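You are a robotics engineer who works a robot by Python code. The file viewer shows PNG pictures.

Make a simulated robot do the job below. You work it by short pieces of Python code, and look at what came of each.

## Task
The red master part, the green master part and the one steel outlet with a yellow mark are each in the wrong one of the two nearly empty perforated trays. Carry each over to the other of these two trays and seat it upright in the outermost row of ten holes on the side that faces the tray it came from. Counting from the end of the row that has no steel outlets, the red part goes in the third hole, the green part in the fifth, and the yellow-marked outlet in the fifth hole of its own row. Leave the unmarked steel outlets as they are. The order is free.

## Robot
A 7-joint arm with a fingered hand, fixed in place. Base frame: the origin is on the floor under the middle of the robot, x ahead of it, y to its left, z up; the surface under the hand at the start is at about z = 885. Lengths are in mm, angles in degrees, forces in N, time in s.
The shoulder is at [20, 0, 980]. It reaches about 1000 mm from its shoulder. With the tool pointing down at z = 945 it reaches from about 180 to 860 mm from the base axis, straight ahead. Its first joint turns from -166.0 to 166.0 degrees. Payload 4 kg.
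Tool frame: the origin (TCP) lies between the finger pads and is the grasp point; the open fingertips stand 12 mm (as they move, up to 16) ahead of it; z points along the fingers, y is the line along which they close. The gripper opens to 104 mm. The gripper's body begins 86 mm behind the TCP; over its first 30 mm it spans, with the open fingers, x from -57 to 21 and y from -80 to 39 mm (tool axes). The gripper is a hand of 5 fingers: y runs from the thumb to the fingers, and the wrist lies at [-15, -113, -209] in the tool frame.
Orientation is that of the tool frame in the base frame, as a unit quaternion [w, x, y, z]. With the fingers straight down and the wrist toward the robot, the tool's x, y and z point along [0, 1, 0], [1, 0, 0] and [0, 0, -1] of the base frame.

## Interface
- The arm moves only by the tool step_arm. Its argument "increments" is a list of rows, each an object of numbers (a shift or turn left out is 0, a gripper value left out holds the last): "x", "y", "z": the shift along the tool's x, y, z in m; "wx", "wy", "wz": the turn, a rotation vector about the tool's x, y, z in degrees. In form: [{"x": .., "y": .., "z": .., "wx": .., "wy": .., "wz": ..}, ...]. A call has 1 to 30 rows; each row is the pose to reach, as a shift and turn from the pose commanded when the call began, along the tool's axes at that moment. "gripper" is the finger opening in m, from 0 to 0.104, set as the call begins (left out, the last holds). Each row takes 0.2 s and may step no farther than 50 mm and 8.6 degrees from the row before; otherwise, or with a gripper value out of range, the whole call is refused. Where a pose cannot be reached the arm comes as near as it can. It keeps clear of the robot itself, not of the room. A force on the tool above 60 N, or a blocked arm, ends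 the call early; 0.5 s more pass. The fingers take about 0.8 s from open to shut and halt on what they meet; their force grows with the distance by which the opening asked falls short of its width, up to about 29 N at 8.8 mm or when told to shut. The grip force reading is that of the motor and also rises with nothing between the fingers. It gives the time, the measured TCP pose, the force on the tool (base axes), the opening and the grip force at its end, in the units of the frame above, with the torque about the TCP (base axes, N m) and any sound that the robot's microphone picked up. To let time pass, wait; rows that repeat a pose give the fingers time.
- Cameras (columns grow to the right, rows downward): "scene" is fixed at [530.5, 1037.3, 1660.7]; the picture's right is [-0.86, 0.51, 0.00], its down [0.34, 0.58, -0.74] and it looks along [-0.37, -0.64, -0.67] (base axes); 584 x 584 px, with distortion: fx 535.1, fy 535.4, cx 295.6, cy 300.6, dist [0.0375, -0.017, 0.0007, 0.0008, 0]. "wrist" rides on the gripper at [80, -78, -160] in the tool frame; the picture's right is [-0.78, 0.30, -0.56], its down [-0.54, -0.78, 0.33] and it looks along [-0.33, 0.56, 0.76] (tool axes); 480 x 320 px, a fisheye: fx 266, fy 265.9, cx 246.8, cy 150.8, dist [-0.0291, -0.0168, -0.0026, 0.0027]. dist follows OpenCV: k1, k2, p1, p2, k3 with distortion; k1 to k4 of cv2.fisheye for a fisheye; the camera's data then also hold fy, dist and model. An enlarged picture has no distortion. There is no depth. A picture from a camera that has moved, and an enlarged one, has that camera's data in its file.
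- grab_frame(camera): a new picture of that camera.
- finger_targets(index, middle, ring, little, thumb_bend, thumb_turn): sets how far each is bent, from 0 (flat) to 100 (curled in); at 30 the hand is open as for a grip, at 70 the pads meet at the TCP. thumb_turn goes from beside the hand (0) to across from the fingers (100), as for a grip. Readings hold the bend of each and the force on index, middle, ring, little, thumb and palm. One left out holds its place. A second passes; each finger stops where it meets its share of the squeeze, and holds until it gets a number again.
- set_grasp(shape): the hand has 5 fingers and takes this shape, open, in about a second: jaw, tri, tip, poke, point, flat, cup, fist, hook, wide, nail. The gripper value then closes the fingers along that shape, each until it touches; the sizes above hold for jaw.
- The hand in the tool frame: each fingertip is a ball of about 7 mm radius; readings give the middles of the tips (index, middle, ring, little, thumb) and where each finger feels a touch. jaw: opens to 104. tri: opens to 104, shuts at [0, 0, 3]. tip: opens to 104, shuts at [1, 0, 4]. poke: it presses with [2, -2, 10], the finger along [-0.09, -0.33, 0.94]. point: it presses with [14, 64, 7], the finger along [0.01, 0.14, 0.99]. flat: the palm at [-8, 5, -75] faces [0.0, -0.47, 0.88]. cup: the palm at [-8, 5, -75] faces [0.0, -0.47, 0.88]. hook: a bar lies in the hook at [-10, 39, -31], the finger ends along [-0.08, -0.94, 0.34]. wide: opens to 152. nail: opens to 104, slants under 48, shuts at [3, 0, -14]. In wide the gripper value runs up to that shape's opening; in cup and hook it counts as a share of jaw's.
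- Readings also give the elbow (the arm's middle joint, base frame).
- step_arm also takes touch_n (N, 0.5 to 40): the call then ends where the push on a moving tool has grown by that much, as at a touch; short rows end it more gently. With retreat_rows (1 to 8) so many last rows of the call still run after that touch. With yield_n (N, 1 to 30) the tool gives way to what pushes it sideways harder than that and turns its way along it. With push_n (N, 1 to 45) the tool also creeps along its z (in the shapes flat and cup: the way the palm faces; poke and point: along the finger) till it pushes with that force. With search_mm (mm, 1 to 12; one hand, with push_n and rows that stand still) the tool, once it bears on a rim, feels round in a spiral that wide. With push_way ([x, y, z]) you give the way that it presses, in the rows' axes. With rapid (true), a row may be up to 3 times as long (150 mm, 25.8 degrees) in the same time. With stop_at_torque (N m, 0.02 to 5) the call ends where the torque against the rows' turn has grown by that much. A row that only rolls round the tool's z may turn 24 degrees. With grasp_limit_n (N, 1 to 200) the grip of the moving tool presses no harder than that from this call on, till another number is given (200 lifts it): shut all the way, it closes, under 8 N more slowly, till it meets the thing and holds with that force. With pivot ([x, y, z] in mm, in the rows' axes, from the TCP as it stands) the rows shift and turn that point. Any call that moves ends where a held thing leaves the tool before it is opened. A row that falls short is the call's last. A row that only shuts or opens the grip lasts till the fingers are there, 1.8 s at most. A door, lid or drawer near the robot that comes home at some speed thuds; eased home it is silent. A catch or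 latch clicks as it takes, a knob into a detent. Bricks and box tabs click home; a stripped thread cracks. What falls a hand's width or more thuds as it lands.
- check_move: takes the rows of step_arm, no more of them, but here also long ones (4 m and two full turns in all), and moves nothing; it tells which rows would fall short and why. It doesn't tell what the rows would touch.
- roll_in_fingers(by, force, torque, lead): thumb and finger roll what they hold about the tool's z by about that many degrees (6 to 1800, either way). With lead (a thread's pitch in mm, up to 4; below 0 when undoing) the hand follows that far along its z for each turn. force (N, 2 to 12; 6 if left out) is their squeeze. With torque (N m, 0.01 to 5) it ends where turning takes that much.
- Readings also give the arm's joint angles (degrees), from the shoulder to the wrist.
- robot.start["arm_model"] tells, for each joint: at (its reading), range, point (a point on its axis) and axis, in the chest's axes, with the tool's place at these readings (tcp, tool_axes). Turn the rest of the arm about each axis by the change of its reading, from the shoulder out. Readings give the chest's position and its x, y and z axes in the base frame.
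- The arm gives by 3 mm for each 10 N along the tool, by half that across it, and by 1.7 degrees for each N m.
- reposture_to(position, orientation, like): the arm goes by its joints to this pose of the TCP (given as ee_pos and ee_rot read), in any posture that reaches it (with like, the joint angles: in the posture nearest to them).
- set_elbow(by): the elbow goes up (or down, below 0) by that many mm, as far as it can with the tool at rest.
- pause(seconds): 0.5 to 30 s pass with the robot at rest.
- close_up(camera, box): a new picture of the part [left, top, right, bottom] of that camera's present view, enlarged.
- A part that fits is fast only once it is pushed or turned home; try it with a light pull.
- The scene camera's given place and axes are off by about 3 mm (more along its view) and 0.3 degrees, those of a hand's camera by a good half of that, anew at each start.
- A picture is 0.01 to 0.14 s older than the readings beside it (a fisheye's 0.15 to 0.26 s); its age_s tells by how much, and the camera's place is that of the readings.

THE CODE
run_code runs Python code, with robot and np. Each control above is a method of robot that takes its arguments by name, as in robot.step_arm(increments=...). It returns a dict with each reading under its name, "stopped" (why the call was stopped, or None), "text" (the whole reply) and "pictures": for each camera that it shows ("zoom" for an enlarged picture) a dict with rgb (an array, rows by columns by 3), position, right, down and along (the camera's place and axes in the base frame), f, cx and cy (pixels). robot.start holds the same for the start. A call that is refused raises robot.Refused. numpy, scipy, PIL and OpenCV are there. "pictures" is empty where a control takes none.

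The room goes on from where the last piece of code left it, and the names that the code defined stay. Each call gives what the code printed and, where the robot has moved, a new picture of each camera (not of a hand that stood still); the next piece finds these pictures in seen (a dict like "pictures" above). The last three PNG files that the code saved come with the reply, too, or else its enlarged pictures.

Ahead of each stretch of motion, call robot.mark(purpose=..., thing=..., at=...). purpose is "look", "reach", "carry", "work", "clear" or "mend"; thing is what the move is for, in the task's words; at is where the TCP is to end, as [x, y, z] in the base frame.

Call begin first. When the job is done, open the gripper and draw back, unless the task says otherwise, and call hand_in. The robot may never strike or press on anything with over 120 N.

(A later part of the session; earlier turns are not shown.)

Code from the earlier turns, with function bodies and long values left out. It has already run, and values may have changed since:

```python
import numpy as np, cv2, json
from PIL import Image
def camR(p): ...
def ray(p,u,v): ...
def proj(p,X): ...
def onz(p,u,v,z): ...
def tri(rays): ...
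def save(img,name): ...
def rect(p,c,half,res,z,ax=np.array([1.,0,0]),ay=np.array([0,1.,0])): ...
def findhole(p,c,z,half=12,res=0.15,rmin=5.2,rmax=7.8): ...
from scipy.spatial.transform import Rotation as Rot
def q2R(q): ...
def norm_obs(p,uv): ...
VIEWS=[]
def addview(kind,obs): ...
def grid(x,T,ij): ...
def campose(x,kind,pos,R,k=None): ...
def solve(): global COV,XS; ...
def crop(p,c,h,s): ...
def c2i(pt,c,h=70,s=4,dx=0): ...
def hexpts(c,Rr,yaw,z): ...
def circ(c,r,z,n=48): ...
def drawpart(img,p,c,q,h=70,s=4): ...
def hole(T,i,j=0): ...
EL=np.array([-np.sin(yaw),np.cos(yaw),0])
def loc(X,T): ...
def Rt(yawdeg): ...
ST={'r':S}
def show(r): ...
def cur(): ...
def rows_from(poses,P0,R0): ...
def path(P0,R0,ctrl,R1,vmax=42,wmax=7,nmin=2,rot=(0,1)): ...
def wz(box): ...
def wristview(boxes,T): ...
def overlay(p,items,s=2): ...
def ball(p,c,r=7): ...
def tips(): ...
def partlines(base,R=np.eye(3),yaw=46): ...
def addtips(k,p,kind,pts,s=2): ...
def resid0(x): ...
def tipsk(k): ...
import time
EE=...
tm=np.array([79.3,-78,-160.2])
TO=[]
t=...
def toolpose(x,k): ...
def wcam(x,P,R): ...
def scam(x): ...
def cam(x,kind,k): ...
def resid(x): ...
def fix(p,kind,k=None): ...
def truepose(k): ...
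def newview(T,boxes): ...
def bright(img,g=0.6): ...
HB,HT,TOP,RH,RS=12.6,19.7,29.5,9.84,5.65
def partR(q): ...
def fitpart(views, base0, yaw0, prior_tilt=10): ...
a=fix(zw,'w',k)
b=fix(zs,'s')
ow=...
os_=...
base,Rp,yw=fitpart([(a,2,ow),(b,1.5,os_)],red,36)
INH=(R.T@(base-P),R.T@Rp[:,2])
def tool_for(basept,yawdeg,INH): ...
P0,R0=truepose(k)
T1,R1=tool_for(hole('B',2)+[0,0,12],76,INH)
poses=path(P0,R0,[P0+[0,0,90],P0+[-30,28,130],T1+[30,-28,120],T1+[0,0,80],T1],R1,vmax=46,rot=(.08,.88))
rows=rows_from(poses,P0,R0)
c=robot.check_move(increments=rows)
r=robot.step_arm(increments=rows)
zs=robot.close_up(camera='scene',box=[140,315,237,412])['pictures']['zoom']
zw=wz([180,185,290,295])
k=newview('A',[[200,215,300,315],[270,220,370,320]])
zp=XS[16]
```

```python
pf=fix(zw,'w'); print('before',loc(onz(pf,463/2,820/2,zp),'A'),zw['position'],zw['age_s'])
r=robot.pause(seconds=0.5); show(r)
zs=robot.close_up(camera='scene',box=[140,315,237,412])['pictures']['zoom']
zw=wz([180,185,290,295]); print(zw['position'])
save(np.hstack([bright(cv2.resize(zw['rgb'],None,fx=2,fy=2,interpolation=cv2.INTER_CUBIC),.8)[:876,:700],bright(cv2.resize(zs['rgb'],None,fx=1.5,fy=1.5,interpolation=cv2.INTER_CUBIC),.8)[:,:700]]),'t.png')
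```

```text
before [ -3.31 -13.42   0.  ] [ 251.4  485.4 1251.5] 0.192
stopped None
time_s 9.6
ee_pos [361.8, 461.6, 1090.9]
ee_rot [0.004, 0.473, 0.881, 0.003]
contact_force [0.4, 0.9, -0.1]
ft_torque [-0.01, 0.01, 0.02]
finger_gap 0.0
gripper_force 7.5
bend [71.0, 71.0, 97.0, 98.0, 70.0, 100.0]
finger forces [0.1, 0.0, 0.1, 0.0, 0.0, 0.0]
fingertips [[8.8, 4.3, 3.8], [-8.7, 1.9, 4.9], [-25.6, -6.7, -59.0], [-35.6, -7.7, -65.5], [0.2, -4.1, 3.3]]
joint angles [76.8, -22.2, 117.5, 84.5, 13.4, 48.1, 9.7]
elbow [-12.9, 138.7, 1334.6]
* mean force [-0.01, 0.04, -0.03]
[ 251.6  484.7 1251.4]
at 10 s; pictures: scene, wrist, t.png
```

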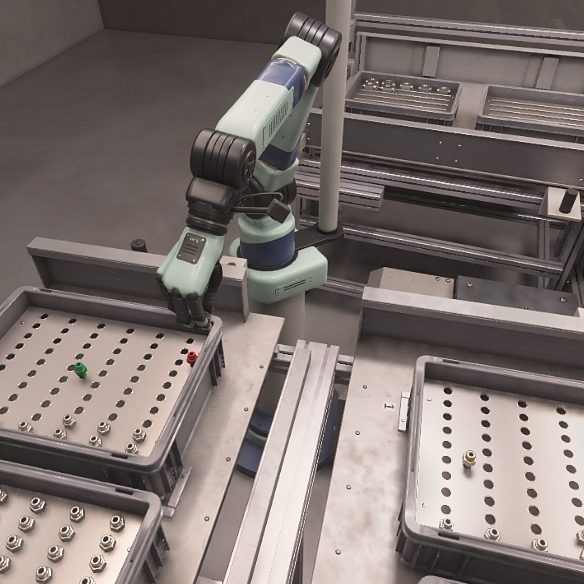

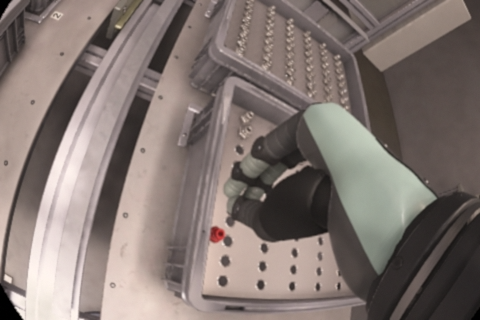

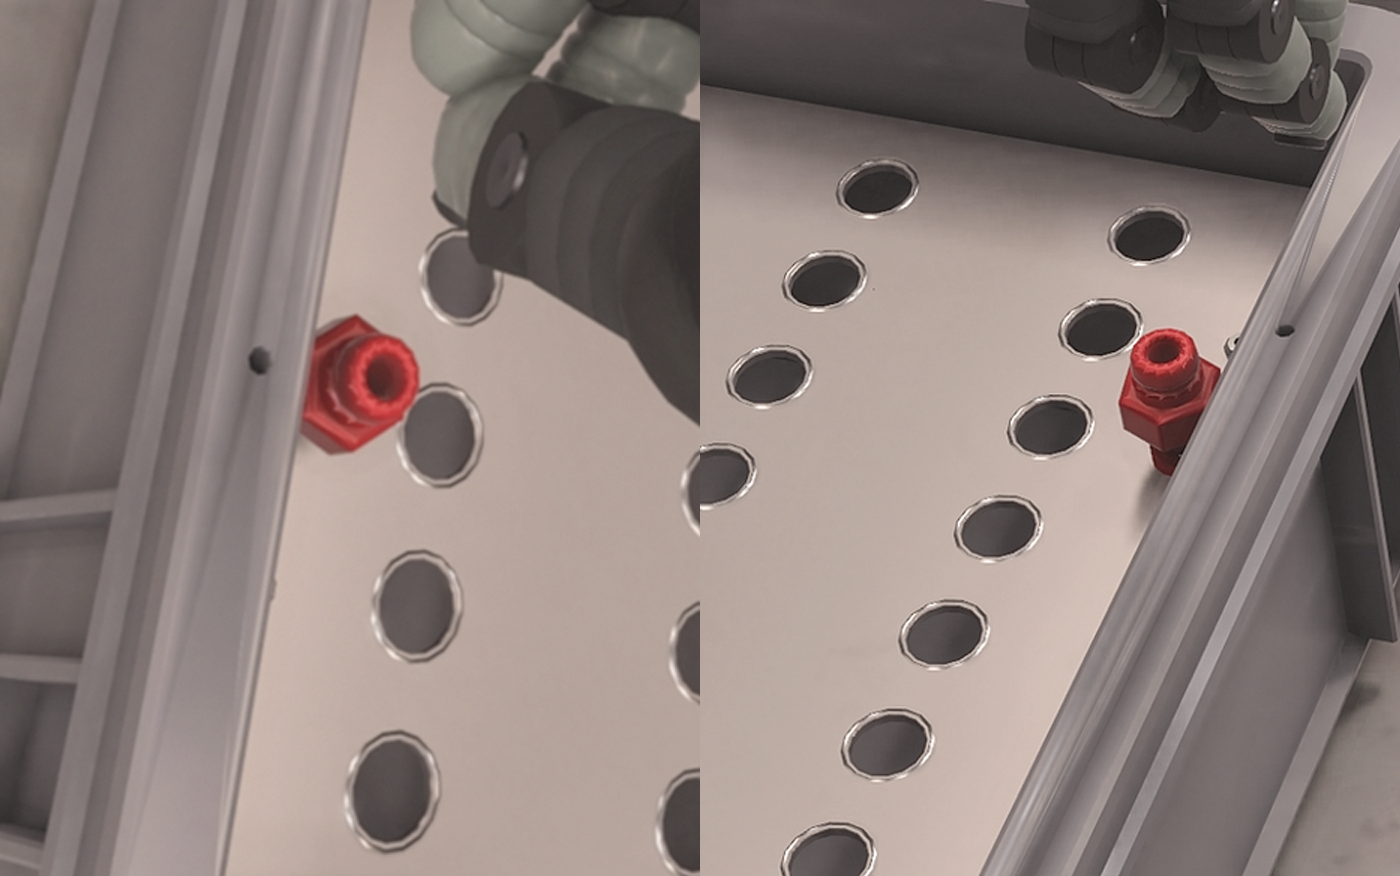

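```python
STALE={2,3,4}
def resid(x):
    r=[x[0:3]/np.array([2,2,4.]),x[3:6]/0.25,x[6:9]/np.array([1.2,1.2,2.5]),x[9:12]/0.15,x[21:27]]
    for k,v in enumerate(VIEWS):
        if k not in STALE:
            pos,R=cam(x,v['kind'],k)
            c=(grid(x,v['T'],v['ij'])-pos)@R.T; dist=np.linalg.norm(c,axis=1)[:,None]
            r.append(((c/dist-v['d'])*dist/0.15).ravel())
        if k:
            P,Rr=toolpose(x,k); e=x[21+6*k:27+6*k]
            r+= [e[:3]/1.0,e[3:]/0.15,(P+Rr@tm-v['pos'])/1.1,np.degrees(Rot.from_matrix(Rr@q2R(EE[k][1]).T).as_rotvec())/0.18]
    for k,kind,t,d in TO:
        P,Rr=toolpose(x,k); pos,R=cam(x,kind,k); c=R@(P+Rr@t-pos); dist=np.linalg.norm(c); r.append((c/dist-d)*dist/0.6)
    return np.concatenate(r)
k=newview('A',[[190,215,290,315],[260,220,360,320],[200,100,300,200]]); zp=XS[16]
a=fix(zw,'w',k); b=fix(zs,'s')
print(tri([ray(a,383/2,377/2),ray(b,463/1.5,349/1.5)]))
t=onz(b,463/1.5,349/1.5,zp+TOP); print(t,loc(t,'A'))
ow=dict(top=(383,377),ht=[(357,315),(352,450)],hb=[(332,453)])
os_=dict(top=(463,349),ht=[(420,400),(459,424),(507,402),(521,371)],hb=[(424,429),(464,453)],stem=[(452,455),(456,468),(468,475)])
base,Rp,yw=fitpart([(a,2,ow),(b,1.5,os_)],t-[0,0,TOP],25)
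save(np.hstack([bright(overlay(a,partlines(base,Rp,yw)))[150:650,100:650],bright(overlay(b,partlines(base,Rp,yw),1.5))[170:670,250:700]]),'t.png')
print('rim hole',loc(tri([ray(a,260/2,360/2),ray(b,585/1.5,330/1.5)])[0],'A'))
for z in (36,38,40):
    print(z,[loc(onz(a,u/2,v/2,zp+z),'A')[:2] for u,v in ((335,215),(297,430),(250,720))],[loc(onz(b,u/1.5,v/1.5,zp+z),'A')[:2] for u,v in ((590,225),(480,460),(400,625))])
for kk in range(1,k+1): print(kk,truepose(kk)[0])
```

```text
20 mean offset [ 0.37 -2.37  0.  ] sd [0.23 0.31 0.  ] r 6.637190673502386
cost 26.260670227565864 780
scene [-3.62 -1.31  3.21 -0.    0.15  0.2 ] wrist [-0.73  0.28 -1.91 -0.01  0.09  0.06] [0.33 0.39 0.92 0.08 0.07 0.09]
grid [365.11 372.3   45.37 685.08 967.17  47.05  47.04  25.42  57.01] 
 sd [0.46 0.56 1.   1.05 0.81 0.1  0.1  0.06 0.13]
[[-0.    0.    0.   -0.    0.   -0.  ]
 [-0.62 -1.25 -0.22 -0.04 -0.01  0.11]
 [ 0.01 -0.27 -0.11  0.1   0.03 -0.02]
 [-0.04  0.05  0.44  0.02 -0.01 -0.06]
 [ 0.85 -0.81  0.01  0.02  0.05  0.01]
 [-0.16  0.73 -0.66  0.04 -0.05 -0.01]
 [ 0.28  0.76  1.08  0.07 -0.03  0.07]]
(array([380.74, 428.91, 996.88]), [0.09, 0.09])
[380.74 428.63 996.67] [51.87 26.97 29.5 ]
fit [380.07 430.05 980.22   7.98   1.2   27.91] sd [0.07 0.12 0.16 0.66 0.44 0.62] rms 1.5722024525094358 base [379.73 432.27 964.38]
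rim hole [49.23 50.45 37.69]
36 [array([71.1 , 42.03]), array([41.72, 42.33]), array([ 6.57, 42.11])] [array([22.74, 41.74]), array([81.45, 42.44]), array([119.58,  42.43])]
38 [array([70.57, 42.99]), array([41.42, 43.29]), array([ 6.55, 43.07])] [array([24.49, 42.61]), array([83.02, 43.31]), array([121.03,  43.3 ])]
40 [array([70.03, 43.95]), array([41.12, 44.25]), array([ 6.54, 44.04])] [array([26.24, 43.48]), array([84.59, 44.18]), array([122.49,  44.17])]
1 [ 285.78  323.75 1232.68]
2 [ 473.31  363.63 1020.29]
3 [470.56 361.55 984.94]
4 [470.75 363.19 988.71]
5 [469.54 364.13 988.34]
6 [ 362.08  462.36 1091.98]
at 10 s; pictures: t.png
```

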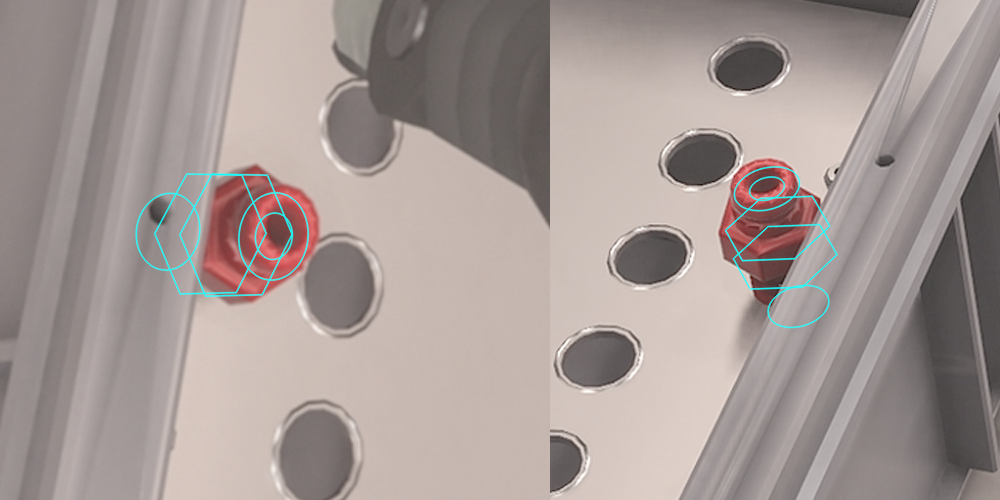

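```python
for y0 in (0,50):
    base,Rp,yw=fitpart([(a,2,ow),(b,1.5,os_)],t-[0,0,TOP],y0)
save(np.hstack([bright(overlay(a,partlines(base,Rp,yw)))[150:650,100:650],bright(overlay(b,partlines(base,Rp,yw),1.5))[170:670,250:700]]),'t.png')
print(loc(base,'A'))
# hand geometry seen earlier: where thumb and index knuckles lie in the tool frame
```

```text
fit [380.95 429.21 983.92   0.87  -0.66  -3.7 ] sd [0.07 0.12 0.15 0.63 0.44 0.56] rms 0.33302842734939014 base [381.14 429.45 967.93]
fit [380.95 429.21 983.92   0.87  -0.66  56.3 ] sd [0.07 0.12 0.15 0.63 0.44 0.56] rms 0.3330284387389598 base [381.14 429.45 967.93]
[52.74 27.24  0.75]
at 10 s; pictures: t.png
```

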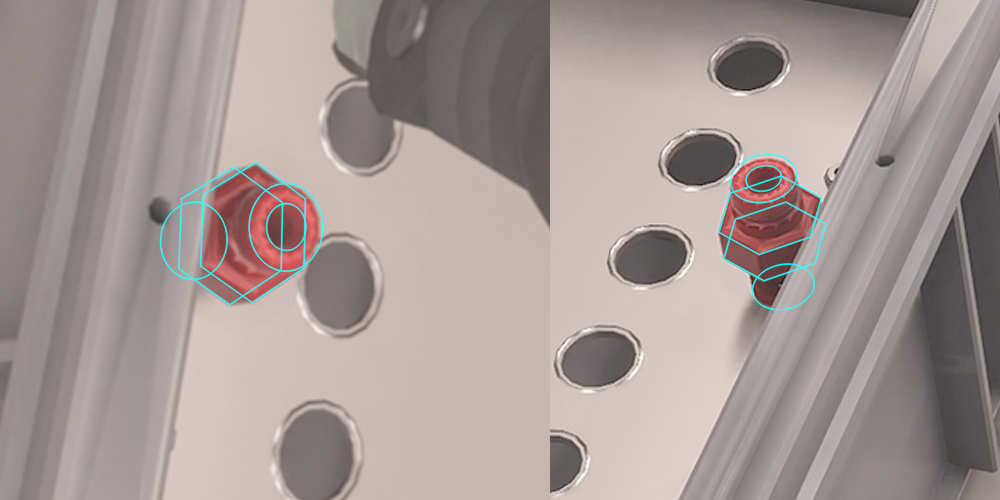

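```python
import os,glob
red=np.array([380.85,429.0,zp])
fs=sorted(glob.glob('*zoom*.png')); 
for f in fs[18:]:
    im=Image.open(f); print(f,im.size,str(im.info)[:260])
```

```text
at 10 s; pictures: none, as the robot has not moved
```

```python
print(os.getcwd(),os.listdir('.')[:100])
```

```text
/workdir/runs/start0 ['now.json', '.link', 't.png', '.new', '.mark', 't3.png', '.shown', 't2.png', 'printed.txt', 'pics']
at 10 s; pictures: none, as the robot has not moved
```

```python
fs=sorted(glob.glob('pics/*.png'))
for f in fs[18:70]:
    im=Image.open(f); print(f,im.size,str(im.info)[:230])
```

```text
pics/016_zoom.png (480, 480) {}
pics/017_zoom.png (480, 480) {}
pics/018_zoom.png (480, 480) {}
pics/019_zoom.png (480, 480) {}
pics/020_zoom.png (584, 584) {}
pics/022_scene.png (584, 584) {}
pics/022_wrist.png (480, 320) {}
pics/025_scene.png (584, 584) {}
pics/025_wrist.png (480, 320) {}
pics/027_wrist.png (480, 320) {}
pics/028_scene.png (584, 584) {}
pics/028_wrist.png (480, 320) {}
pics/029_zoom.png (480, 480) {}
pics/030_zoom.png (480, 480) {}
pics/031_zoom.png (480, 480) {}
pics/032_zoom.png (480, 480) {}
pics/033_zoom.png (480, 480) {}
pics/034_zoom.png (584, 584) {}
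pics/036_zoom.png (480, 480) {}
pics/037_zoom.png (480, 480) {}
pics/038_zoom.png (480, 480) {}
pics/039_zoom.png (480, 480) {}
pics/040_zoom.png (480, 480) {}
pics/041_zoom.png (584, 584) {}
pics/042_scene.png (584, 584) {}
pics/042_wrist.png (480, 320) {}
pics/043_wrist.png (480, 320) {}
pics/045_zoom.png (480, 480) {}
pics/046_zoom.png (480, 480) {}
pics/047_zoom.png (480, 480) {}
pics/048_zoom.png (480, 480) {}
pics/049_zoom.png (480, 480) {}
pics/050_zoom.png (584, 584) {}
pics/051_scene.png (584, 584) {}
pics/051_wrist.png (480, 320) {}
pics/052_wrist.png (480, 320) {}
pics/054_scene.png (584, 584) {}
pics/054_wrist.png (480, 320) {}
pics/056_zoom.png (480, 480) {}
pics/057_zoom.png (584, 584) {}
pics/058_scene.png (584, 584) {}
pics/058_wrist.png (480, 320) {}
pics/059_zoom.png (480, 480) {}
pics/060_zoom.png (480, 480) {}
pics/061_zoom.png (480, 480) {}
pics/062_zoom.png (480, 480) {}
pics/063_zoom.png (480, 480) {}
pics/064_zoom.png (584, 584) {}
pics/067_scene.png (584, 584) {}
pics/067_wrist.png (480, 320) {}
pics/068_zoom.png (584, 584) {}
pics/069_zoom.png (480, 480) {}
at 10 s; pictures: none, as the robot has not moved
```

```python
def intool(k,X): P,R=truepose(k); return R.T@(X-P)
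def sz(box): return robot.close_up(camera='scene',box=box)['pictures']['zoom']
w3=fix(wz([190,150,290,250]),'w',3); s3=fix(sz([75,305,172,402]),'s'); w5=fix(wz([200,160,280,240]),'w',5); s5=fix(sz([105,330,155,380]),'s')
def onx(k,p,uv,x):
    P,R=truepose(k); o,d=ray(p,*uv); o=R.T@(o-P); d=R.T@d; return o+d*(x-o[0])/d[0]
for nm,k_,w_,s_,a_,b_ in (('thumb open',3,w3,s3,(380/2,785/2),(856/2,396/2)),('thumb shut',5,w5,s5,(393/2,692/2),(640/1.5,189/1.5)),('index DIP shut',5,w5,s5,(464/2,25/2),(312/1.5,521/1.5))):
    X,e=tri([ray(w_,*a_),ray(s_,*b_)]); print(nm,intool(k_,X),e)
print('index PIP open',onx(3,s3,(412/2,622/2),18),'DIP',onx(3,s3,(490/2,720/2),17),'PIP shut',onx(5,s5,(186/1.5,406/1.5),18))
ow5=dict(top=(595,421),hb=[(346,378),(334,523)],ht=[(404,352),(398,503),(520,310),(611,550)],stem=[(287,495),(292,465),(296,540),(310,441)])
os5=dict(top=(375,324),ht=[(497,385),(428,455),(301,388),(455,325)],hb=[(514,435),(443,503)],stem=[(501,515),(480,552),(450,566)])
b5,R5,y5=fitpart([(w5,2,ow5),(s5,1.5,os5)],np.array([470,363,zp]),33); print('first grip: stem end in tool',intool(5,b5))
print('thumb ball',intool(5,tri([ray(w5,375/2,640/2),ray(s5,545/1.5,335/1.5)])[0]),'index ball',intool(5,tri([ray(w5,420/2,255/2),ray(s5,362/1.5,525/1.5)])[0]))
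save(np.zeros((8,8,3)),'t.png')
```

```text
thumb open [  9.07 -34.96 -16.73] [0.64, 0.64]
thumb shut [  9.54 -24.38 -15.9 ] [0.13, 0.13]
index DIP shut [17.41 18.69 -9.53] [0.02, 0.02]
index PIP open [ 18.    36.37 -33.3 ] DIP [17.   30.48 -7.91] PIP shut [ 18.    26.72 -32.37]
fit [469.89 363.1  983.33   0.31   0.78  32.76] sd [0.07 0.09 0.14 0.41 0.46 0.5 ] rms 0.2777730649610224 base [469.67 363.19 967.33]
first grip: stem end in tool [-0.94 -0.12 21.01]
thumb ball [  2.32 -14.63   2.78] index ball [ 8.33 10.77  4.68]
at 10 s; pictures: t.png
```

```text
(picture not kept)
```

```python
robot.mark(purpose='mend',thing='red master part',at=[380.9,429.0,988.0])
r=robot.set_grasp(shape='tip'); show(r)
```

```text
stopped None
time_s 10.4
ee_pos [361.9, 461.4, 1090.8]
ee_rot [0.004, 0.473, 0.881, 0.003]
contact_force [-0.9, -0.2, -0.8]
ft_torque [-0.01, 0.03, 0.04]
finger_gap 96.0
gripper_force 0.1
bend [32.0, 92.0, 95.0, 97.0, 34.0, 98.0]
finger forces [0.0, 0.0, 0.1, 0.0, 0.0, 0.0]
fingertips [[1.1, 56.1, 2.4], [-9.1, -4.8, -45.6], [-24.9, -6.7, -56.3], [-36.1, -8.4, -62.6], [-0.2, -54.7, 3.5]]
joint angles [76.8, -22.2, 117.5, 84.5, 13.4, 48.1, 9.7]
elbow [-12.9, 138.7, 1334.6]
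at 11 s; pictures: scene, wrist
```

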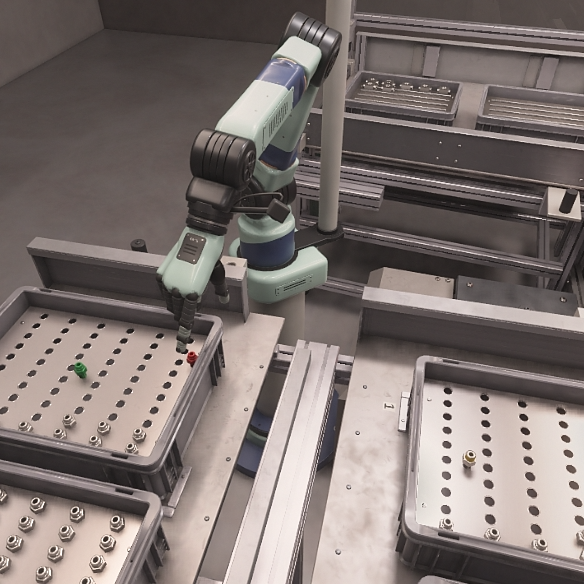

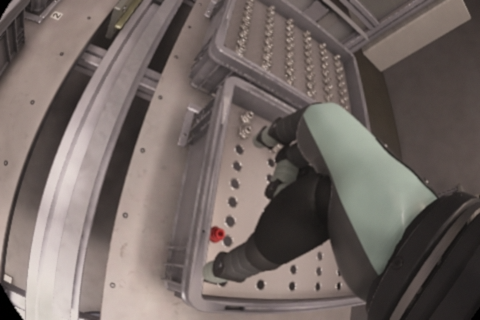

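```python
def Rg(yawdeg,roll=0,pitch=0):
    # roll>0 leans the hand toward the tool's -x side
    return Rt(yawdeg)@Rot.from_rotvec(np.radians([pitch,0,0])).as_matrix()@Rot.from_rotvec(np.radians([0,roll,0])).as_matrix()
RG=Rg(35,12); print('hand direction',-RG[:,2],'toward wall',-RG[:,2]@EL)
PIN=np.array([0.6,0,3.6])
P0,R0=truepose(6)
T1=red+[0,0,17+31]-1.5*EL-RG@PIN
poses=path(P0,R0,[T1+[0,0,35],T1],RG,vmax=22,nmin=6); poses.append(poses[-1])
print([np.round(p[0]) for p in poses])
robot.mark(purpose='mend',thing='red master part',at=[float(v) for v in T1])
r=robot.step_arm(increments=rows_from(poses,P0,R0),gripper=0.028); show(r)
def look(T,boxes=None,stale=False):
    global zp
    k=newview(T,boxes or [[70,60,190,180],[70,170,190,290],[170,50,290,170],[150,195,270,315]]); zp=XS[16]; return k
pwf=robot.grab_frame(camera='wrist')['pictures']['wrist']; save(cv2.resize(pwf['rgb'],None,fx=2,fy=2,interpolation=cv2.INTER_CUBIC),'t.png')
```

```text
hand direction [ 0.12 -0.17  0.98] toward wall -0.20334655527301357
[array([ 364.,  458., 1088.]), array([ 370.,  449., 1076.]), array([ 376.,  438., 1059.]), array([ 381.,  430., 1041.]), array([ 383.,  427., 1025.]), array([ 383.,  427., 1019.]), array([ 383.,  427., 1019.])]
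stopped None
time_s 12.7
ee_pos [383.4, 426.8, 1016.8]
ee_rot [-0.095, 0.457, 0.883, 0.049]
contact_force [0.2, 0.8, 0.1]
ft_torque [-0.01, 0.01, 0.03]
finger_gap 26.5
gripper_force 0.2
bend [66.0, 95.0, 97.0, 98.0, 61.0, 100.0]
finger forces [0.1, 0.0, 0.0, 0.0, 0.0, 0.0]
fingertips [[1.5, 14.2, 2.0], [-8.0, -3.7, -49.3], [-24.6, -7.1, -57.6], [-36.0, -8.3, -63.5], [0.9, -16.0, 2.1]]
joint angles [89.6, -18.8, 125.4, 98.2, 36.3, 35.9, -11.8]
elbow [19.6, 121.8, 1341.4]
* joints allow a turn about the tool's z of [120.0, -130.0]
at 13 s; pictures: scene, wrist, t.png
```

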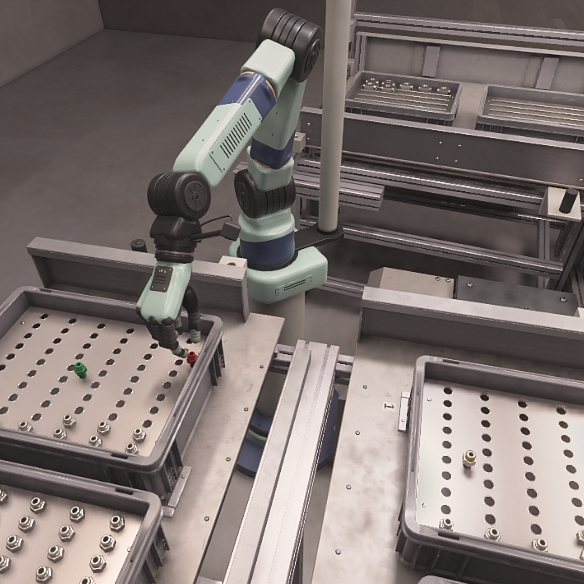

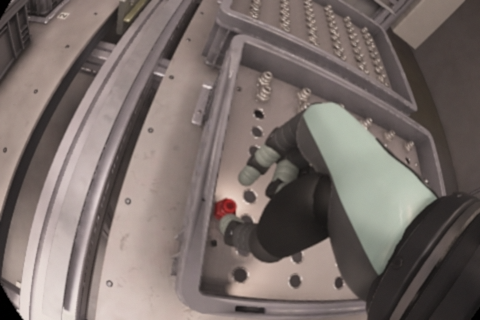

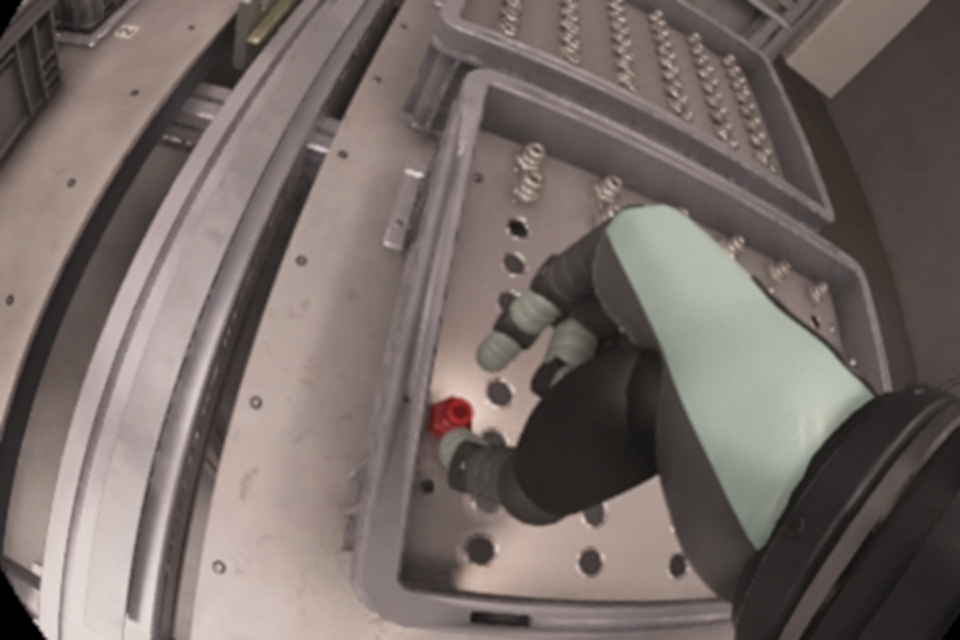

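```python
k=look('A',[[215,235,295,315],[275,235,355,315],[220,160,300,240],[220,90,300,170]])
P,R=truepose(k); print(P,'cmd',T1,np.degrees(Rot.from_matrix(R@RG.T).as_rotvec()))
zw=wz([195,150,295,250]); zs=sz([150,305,220,375]); a=fix(zw,'w',k); b=fix(zs,'s')
def tips2(k):
    P,R=truepose(k); return [P+R@np.array(ST['r']['fingertips'][i]) for i in (0,4)]
save(bright(overlay(a,partlines(red,yaw=56)+[(ball(a,t),(255,255,0)) for t in tips2(k)]),.8),'t.png')
save(bright(overlay(b,partlines(red,yaw=56)+[(ball(b,t),(255,255,0)) for t in tips2(k)],1.5),.8),'t2.png')
```

```text
4 mean offset [-0.51 -0.84  0.  ] sd [0.29 0.27 0.  ] r 6.64029896920242
cost 28.023997216889146 804
scene [-3.71 -1.26  3.32  0.    0.15  0.21] wrist [-0.76  0.31 -1.87 -0.01  0.09  0.05] [0.33 0.38 0.84 0.08 0.07 0.09]
grid [365.2  372.06  45.36 684.89 966.87  47.05  47.04  25.42  57.03] 
 sd [0.43 0.48 0.96 0.99 0.76 0.1  0.1  0.06 0.13]
[[-0.    0.   -0.   -0.    0.    0.  ]
 [-0.59 -1.46 -0.38 -0.05  0.    0.12]
 [ 0.12 -0.25 -0.14  0.1   0.03 -0.02]
 [ 0.07  0.07  0.42  0.02 -0.01 -0.06]
 [ 0.85 -0.81  0.01  0.02  0.05  0.01]
 [-0.09  0.5  -0.87  0.03 -0.04 -0.01]
 [ 0.32  0.55  0.91  0.06 -0.02  0.08]
 [-0.6   0.86  0.5   0.1  -0.04 -0.02]]
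[ 382.8   427.66 1017.3 ] cmd [ 382.71  426.88 1018.57] [0.19 0.17 0.23]
at 13 s; pictures: t.png, t2.png
```

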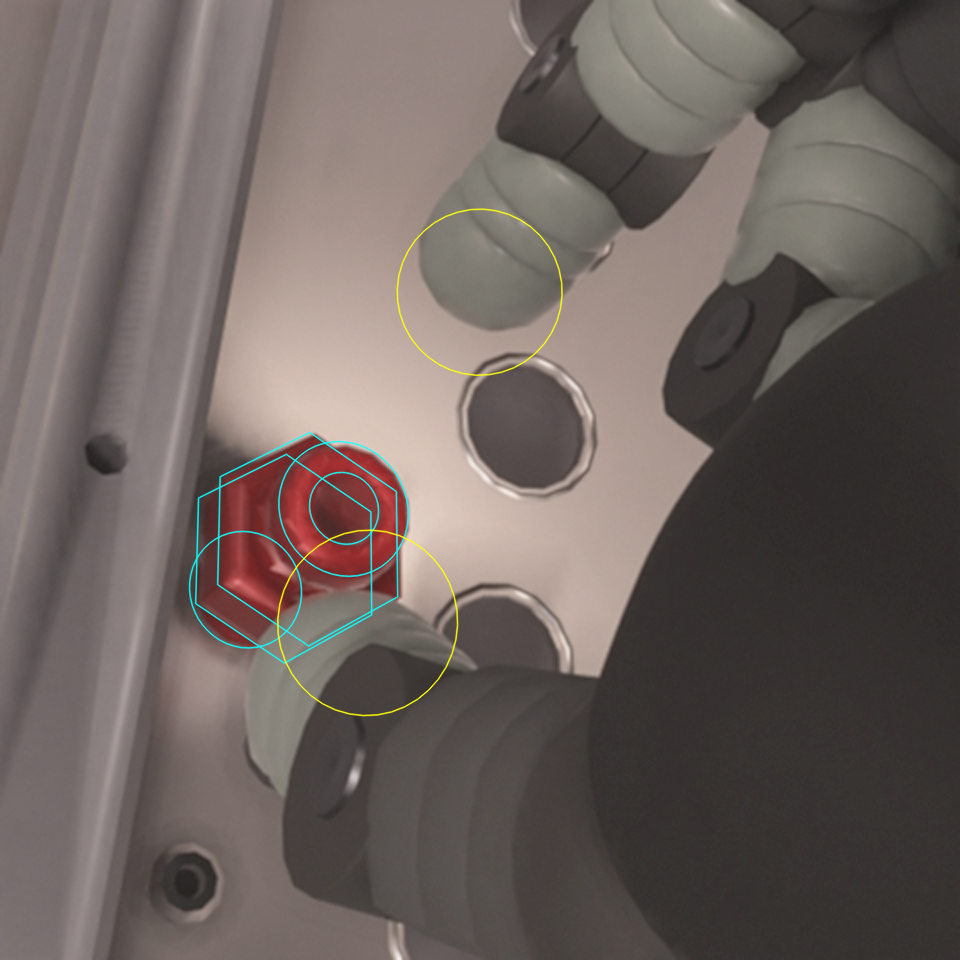

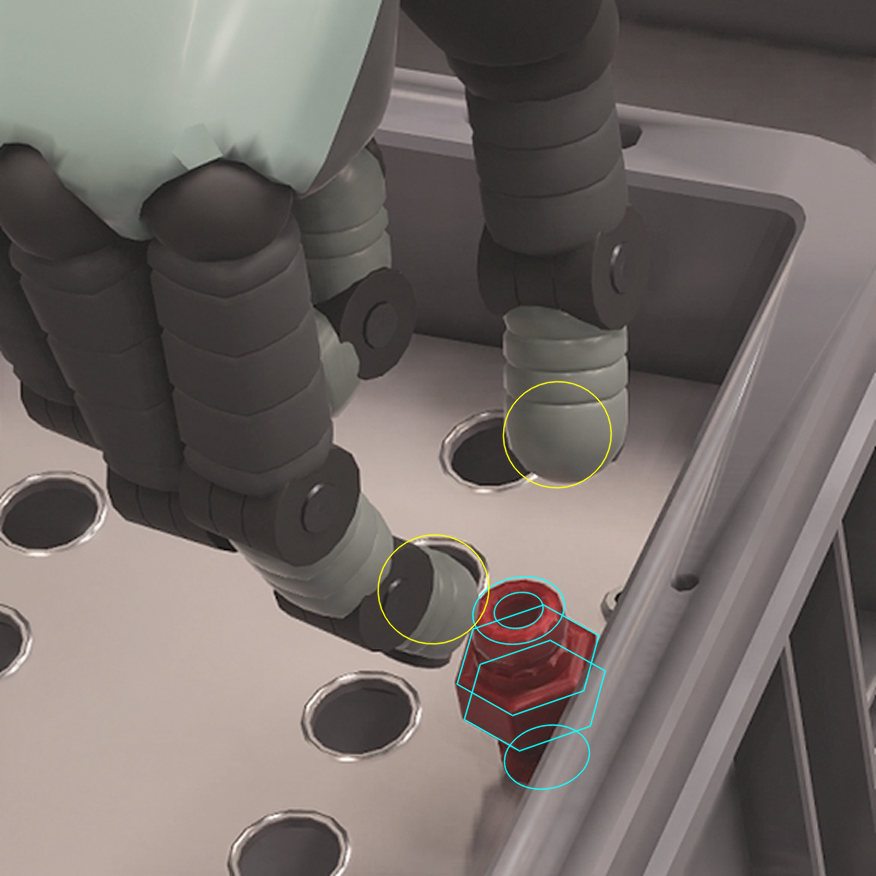

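```python
ti,e1=tri([ray(a,497/2,250/2),ray(b,422/1.5,607/1.5)]); tt,e2=tri([ray(a,345/2,688/2),ray(b,566/1.5,423/1.5)]); tk,e3=tri([ray(a,338/2,765/2),ray(b,620/1.5,266/1.5)])
print('index',intool(k,ti),e1,'thumb',intool(k,tt),e2,'knuckle',intool(k,tk),e3)
red=onz(b,*( (proj(b,red+[0,0,29.5])[0]) ),zp+29.5)-[0,0,29.5]
red2=tri([ray(a,344/2,508/2),ray(b,519/1.5,609/1.5)]); print(red,red2)
mid=(ti+tt)/2; shift=red2[0]-[0,0,29.5-16.5]-mid; print('shift',shift)
print('lateral of thumb ball / knuckle after shift',loc(tt+shift,'A'),loc(tk+shift,'A'))
print('wall',loc(onz(a,228/2,330/2,zp+38),'A'),loc(onz(a,150/2,650/2,zp+38),'A'),loc(onz(a,115/2,860/2,zp+38),'A'),loc(onz(b,640/1.5,590/1.5,zp+38),'A'))
```

```text
index [ 1.97 17.93  1.44] [0.5, 0.5] thumb [ -0.95 -20.4    4.61] [0.44, 0.44] knuckle [  7.04 -32.17 -14.54] [0.33, 0.33]
[380.78 428.72 966.87] (array([380.76, 428.94, 996.72]), [0.09, 0.09])
shift [ -0.37   1.07 -30.73]
lateral of thumb ball / knuckle after shift [33.24 30.24 15.01] [22.5  36.31 35.42]
wall [62.26 42.28 38.  ] [34.31 43.78 38.  ] [18.28 43.42 38.  ] [52.24 45.45 38.  ]
at 13 s; pictures: none, as the robot has not moved
```

```python
P0,R0=truepose(k)
T2=P0+np.array([-0.4,1.0,-30.0])
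poses=path(P0,R0,[T2],R0,vmax=11,nmin=4); poses.append(poses[-1])
robot.mark(purpose='mend',thing='red master part',at=[float(v) for v in T2])
r=robot.step_arm(increments=rows_from(poses,P0,R0)); show(r)
k=look('A',[[190,235,270,315],[250,235,330,315],[200,150,280,230],[200,60,280,140]])
P,R=truepose(k); print(P,'cmd',T2,np.degrees(Rot.from_matrix(R@RG.T).as_rotvec()))
zw=wz([195,150,295,250]); zs=sz([155,315,225,385]); a=fix(zw,'w',k); b=fix(zs,'s')
red=np.array([380.77,428.85,zp]); print('hex centre in tool',intool(k,red+[0,0,16.2]))
save(np.hstack([bright(overlay(a,partlines(red,yaw=56)),.8)[:876,150:800],bright(overlay(b,partlines(red,yaw=56),1.5),.8)[:,100:750]]),'t.png')
```

```text
stopped None
time_s 14.0
ee_pos [384.4, 426.3, 986.7]
ee_rot [-0.096, 0.458, 0.882, 0.049]
contact_force [0.1, 0.0, 0.1]
ft_torque [-0.02, 0.03, 0.03]
finger_gap 28.5
gripper_force 0.1
bend [59.0, 93.0, 95.0, 96.0, 59.0, 100.0]
finger forces [0.0, 0.2, 0.0, 0.1, 0.0, 0.1]
fingertips [[-0.6, 21.0, 4.8], [-8.3, -4.4, -47.8], [-25.0, -7.6, -55.5], [-36.0, -7.7, -61.9], [0.7, -22.1, 2.5]]
joint angles [90.3, -21.2, 125.8, 100.8, 42.6, 33.0, -17.3]
elbow [19.4, 138.8, 1335.6]
* joints allow a turn about the tool's z of [130.0, -140.0]
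2 mean offset [ 0.99 -0.84  0.  ] sd [0.04 0.15 0.  ] r 6.639113912874649
cost 32.55889674854235 822
scene [-4.   -1.16  3.19  0.    0.14  0.2 ] wrist [-0.8   0.29 -1.93 -0.02  0.09  0.05] [0.33 0.37 0.79 0.07 0.07 0.09]
grid [365.35 371.83  45.45 684.87 966.56  47.04  47.03  25.43  57.05] 
 sd [0.41 0.44 0.93 0.95 0.72 0.1  0.1  0.06 0.13]
[[-0.   -0.    0.    0.   -0.    0.  ]
 [-0.48 -1.69 -0.53 -0.06  0.    0.11]
 [ 0.3  -0.24 -0.16  0.1   0.02 -0.02]
 [ 0.23  0.07  0.4   0.02 -0.02 -0.06]
 [ 0.85 -0.81  0.01  0.02  0.05  0.01]
 [ 0.1   0.21 -1.11  0.02 -0.04 -0.02]
 [ 0.49  0.34  0.72  0.06 -0.02  0.07]
 [-0.44  0.63  0.28  0.09 -0.04 -0.03]
 [-1.25  1.4   1.6   0.07  0.04  0.03]]
[383.15 427.7  988.3 ] cmd [382.4  428.66 987.3 ] [0.23 0.25 0.19]
hex centre in tool [ 1.07 -1.27  5.91]
at 14 s; pictures: scene, wrist, t.png
```

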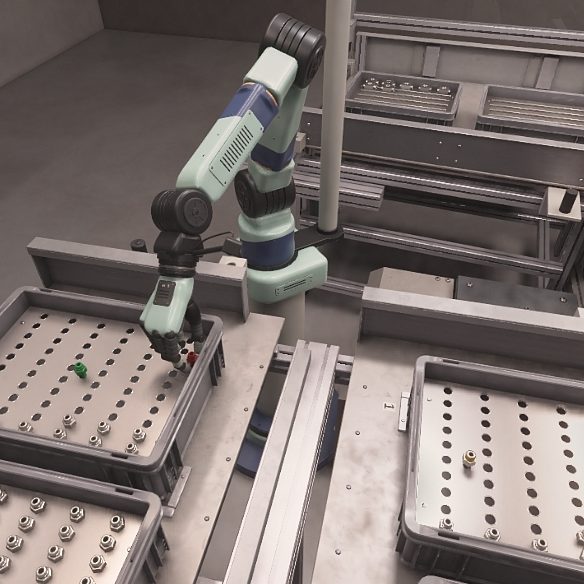

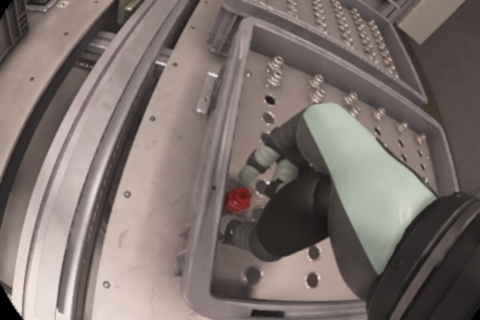

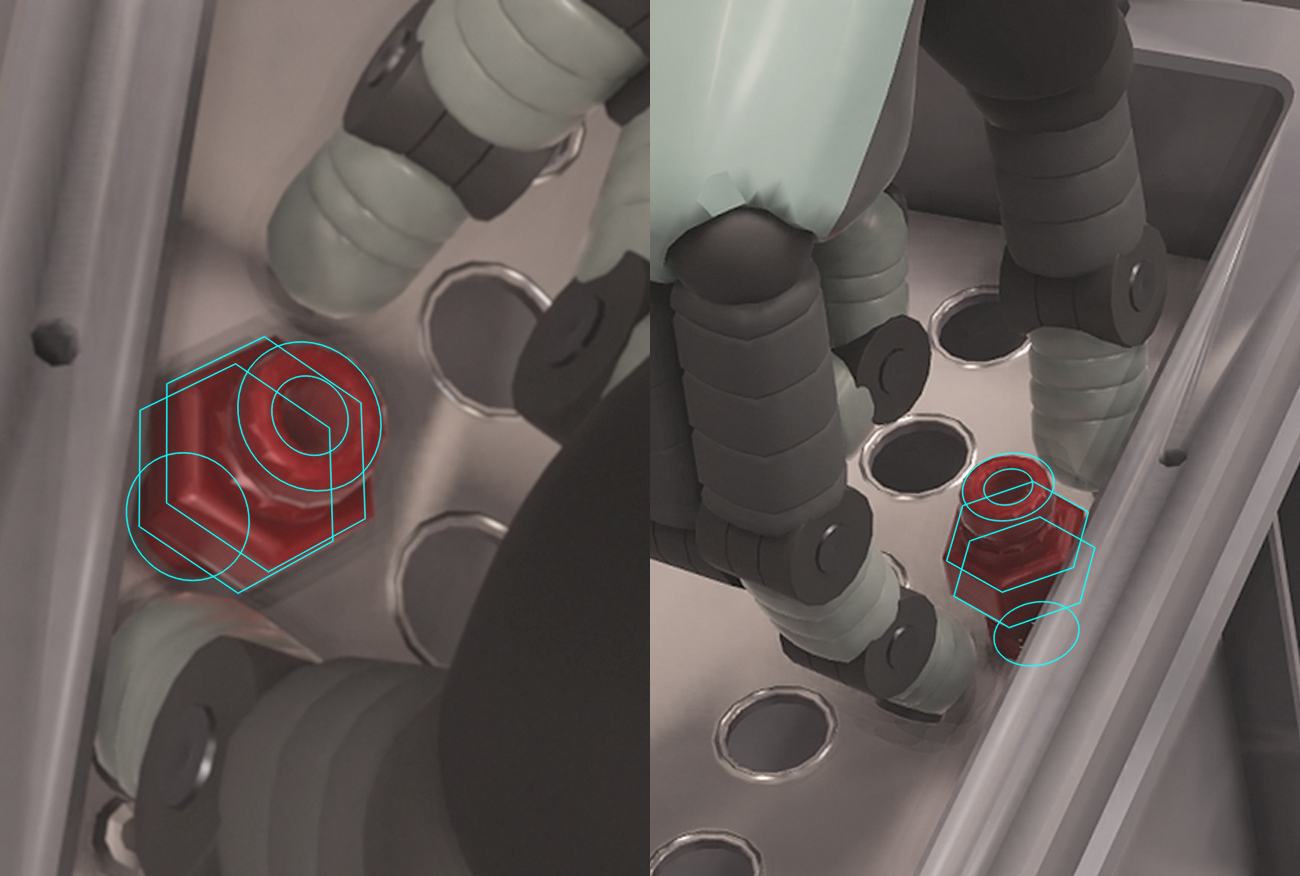

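```python
save(bright(overlay(a,[(ball(a,t),(255,255,0)) for t in tips2(k)]),.7),'t.png')
save(bright(overlay(b,[(ball(b,t),(255,255,0)) for t in tips2(k)],1.5),.7),'t2.png')
print(tri([ray(a,461/2,415/2),ray(b,458/1.5,486/1.5)]))
for nm,w_,s_ in (('thumb knuckle',(340,757),(592,280)),('index DIP',(540,62),(347,655)),('rim hole',(205,342),(623,457))):
    X,e=tri([ray(a,w_[0]/2,w_[1]/2),ray(b,s_[0]/1.5,s_[1]/1.5)]); print(nm,intool(k,X),e,loc(X,'A'))
```

```text
(array([380.77, 428.79, 996.08]), [0.09, 0.09])
thumb knuckle [  8.8  -32.65 -17.07] [0.04, 0.04] [22.09 36.61 40.33]
index DIP [ 8.13 30.5  -7.78] [0.0, 0.0] [84.17 24.95 31.04]
rim hole [ 26.98  -8.83 -10.51] [0.17, 0.17] [49.33 50.47 37.78]
at 14 s; pictures: t.png, t2.png
```

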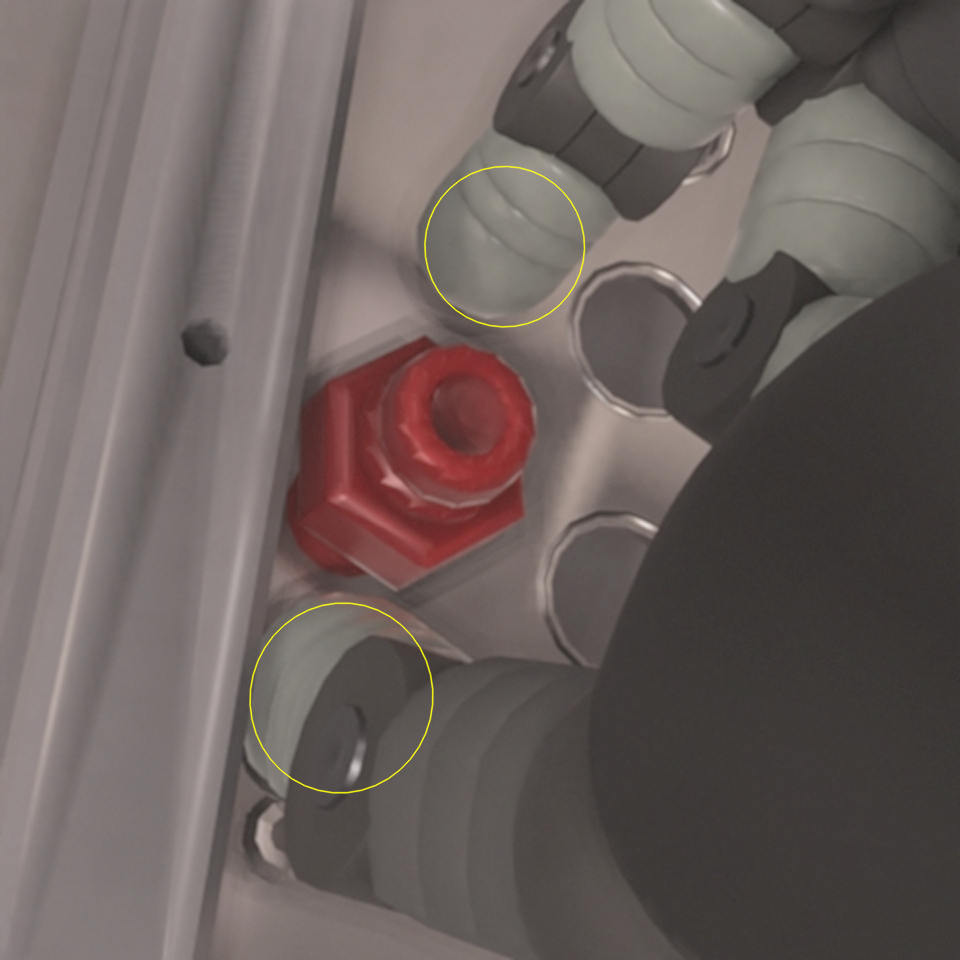

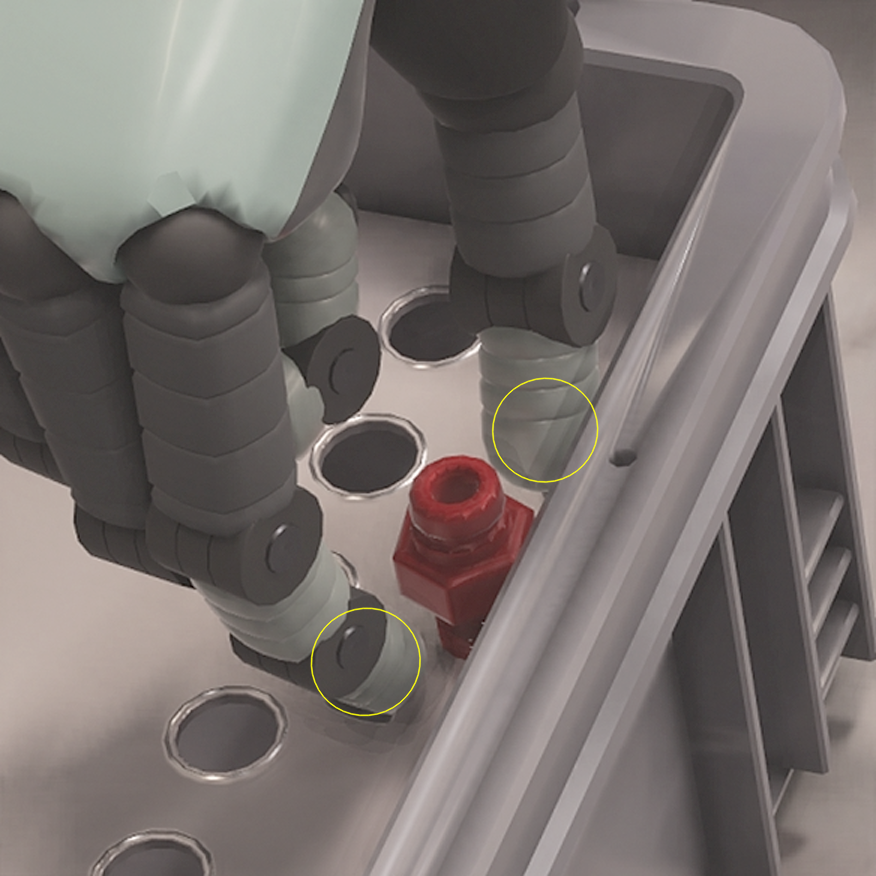

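```python
P0,R0=truepose(k)
PIN=np.array([0.1,-0.6,3.6])
RG=Rg(35,12,-3.5); hexc=np.array([380.77,428.8,zp+16.2])
T3=hexc-RG@PIN; print(R0.T@(T3-P0),[ (RG@(np.array(t)-PIN))[2] for t in ([0,14,4.6],[0.7,-15,2.6])])
robot.mark(purpose='mend',thing='red master part',at=[float(v) for v in T3])
poses=path(P0,R0,[T3],RG,nmin=2); poses.append(poses[-1])
r=robot.step_arm(increments=rows_from(poses,P0,R0)); show(r)
zw=wz([195,150,295,250]); zs=sz([155,315,225,385])
k=look('A',[[190,235,270,315],[250,235,330,315],[280,225,370,315],[200,150,280,230],[220,70,300,150]])
a=fix(zw,'w',k); b=fix(zs,'s'); print('hex centre in tool',intool(k,np.array([380.77,428.8,zp+16.2])))
save(np.hstack([bright(overlay(a,partlines(red,yaw=56)+[(ball(a,t),(255,255,0)) for t in tips2(k)]),.8)[:876,150:800],bright(overlay(b,partlines(red,yaw=56)+[(ball(b,t),(255,255,0)) for t in tips2(k)],1.5),.8)[:,100:750]]),'t.png')
```

```text
[ 0.95 -0.93  2.27] [np.float64(-0.1057668704367525), np.float64(0.22173852514569115)]
stopped None
time_s 14.7
ee_pos [383.1, 427.4, 986.1]
ee_rot [-0.079, 0.455, 0.884, 0.072]
contact_force [0.1, 0.2, 0.7]
ft_torque [0.0, -0.01, 0.01]
finger_gap 28.5
gripper_force 0.0
bend [59.0, 93.0, 95.0, 96.0, 59.0, 100.0]
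finger forces [0.0, 0.0, 0.1, 0.0, 0.0, 0.0]
fingertips [[-0.6, 21.0, 4.8], [-8.3, -4.4, -47.8], [-25.0, -7.6, -55.5], [-36.0, -7.7, -61.9], [0.7, -22.1, 2.5]]
joint angles [89.2, -19.7, 126.4, 103.5, 43.6, 27.8, -19.3]
elbow [17.7, 128.4, 1340.2]
* joints allow a turn about the tool's z of [140.0, -150.0]
5 mean offset [-0.89  0.33  0.  ] sd [0.72 0.15 0.  ] r 6.659748816238675
cost 39.325074190396144 849
scene [-4.28 -1.1   3.15  0.    0.12  0.18] wrist [-0.77  0.16 -1.91  0.02  0.1   0.08] [0.33 0.36 0.75 0.07 0.07 0.09]
grid [365.31 371.91  45.6  685.05 966.66  47.01  47.    25.43  57.04] 
 sd [0.4  0.41 0.91 0.93 0.69 0.1  0.1  0.05 0.12]
[[ 0.   -0.    0.    0.   -0.   -0.  ]
 [-0.51 -1.58 -0.46 -0.04 -0.04  0.07]
 [ 0.25 -0.26 -0.13  0.1   0.02 -0.02]
 [ 0.18  0.05  0.42  0.02 -0.02 -0.06]
 [ 0.85 -0.81  0.01  0.02  0.05  0.01]
 [ 0.06  0.26 -1.02  0.04 -0.06 -0.06]
 [ 0.53  0.44  0.78  0.1  -0.03  0.03]
 [-0.43  0.72  0.36  0.11 -0.05 -0.07]
 [-1.25  1.48  1.68  0.1   0.03 -0.01]
 [-0.55 -0.39 -0.13 -0.2  -0.    0.25]]
hex centre in tool [ 1.81 -0.57  3.53]
at 15 s; pictures: scene, wrist, t.png
```

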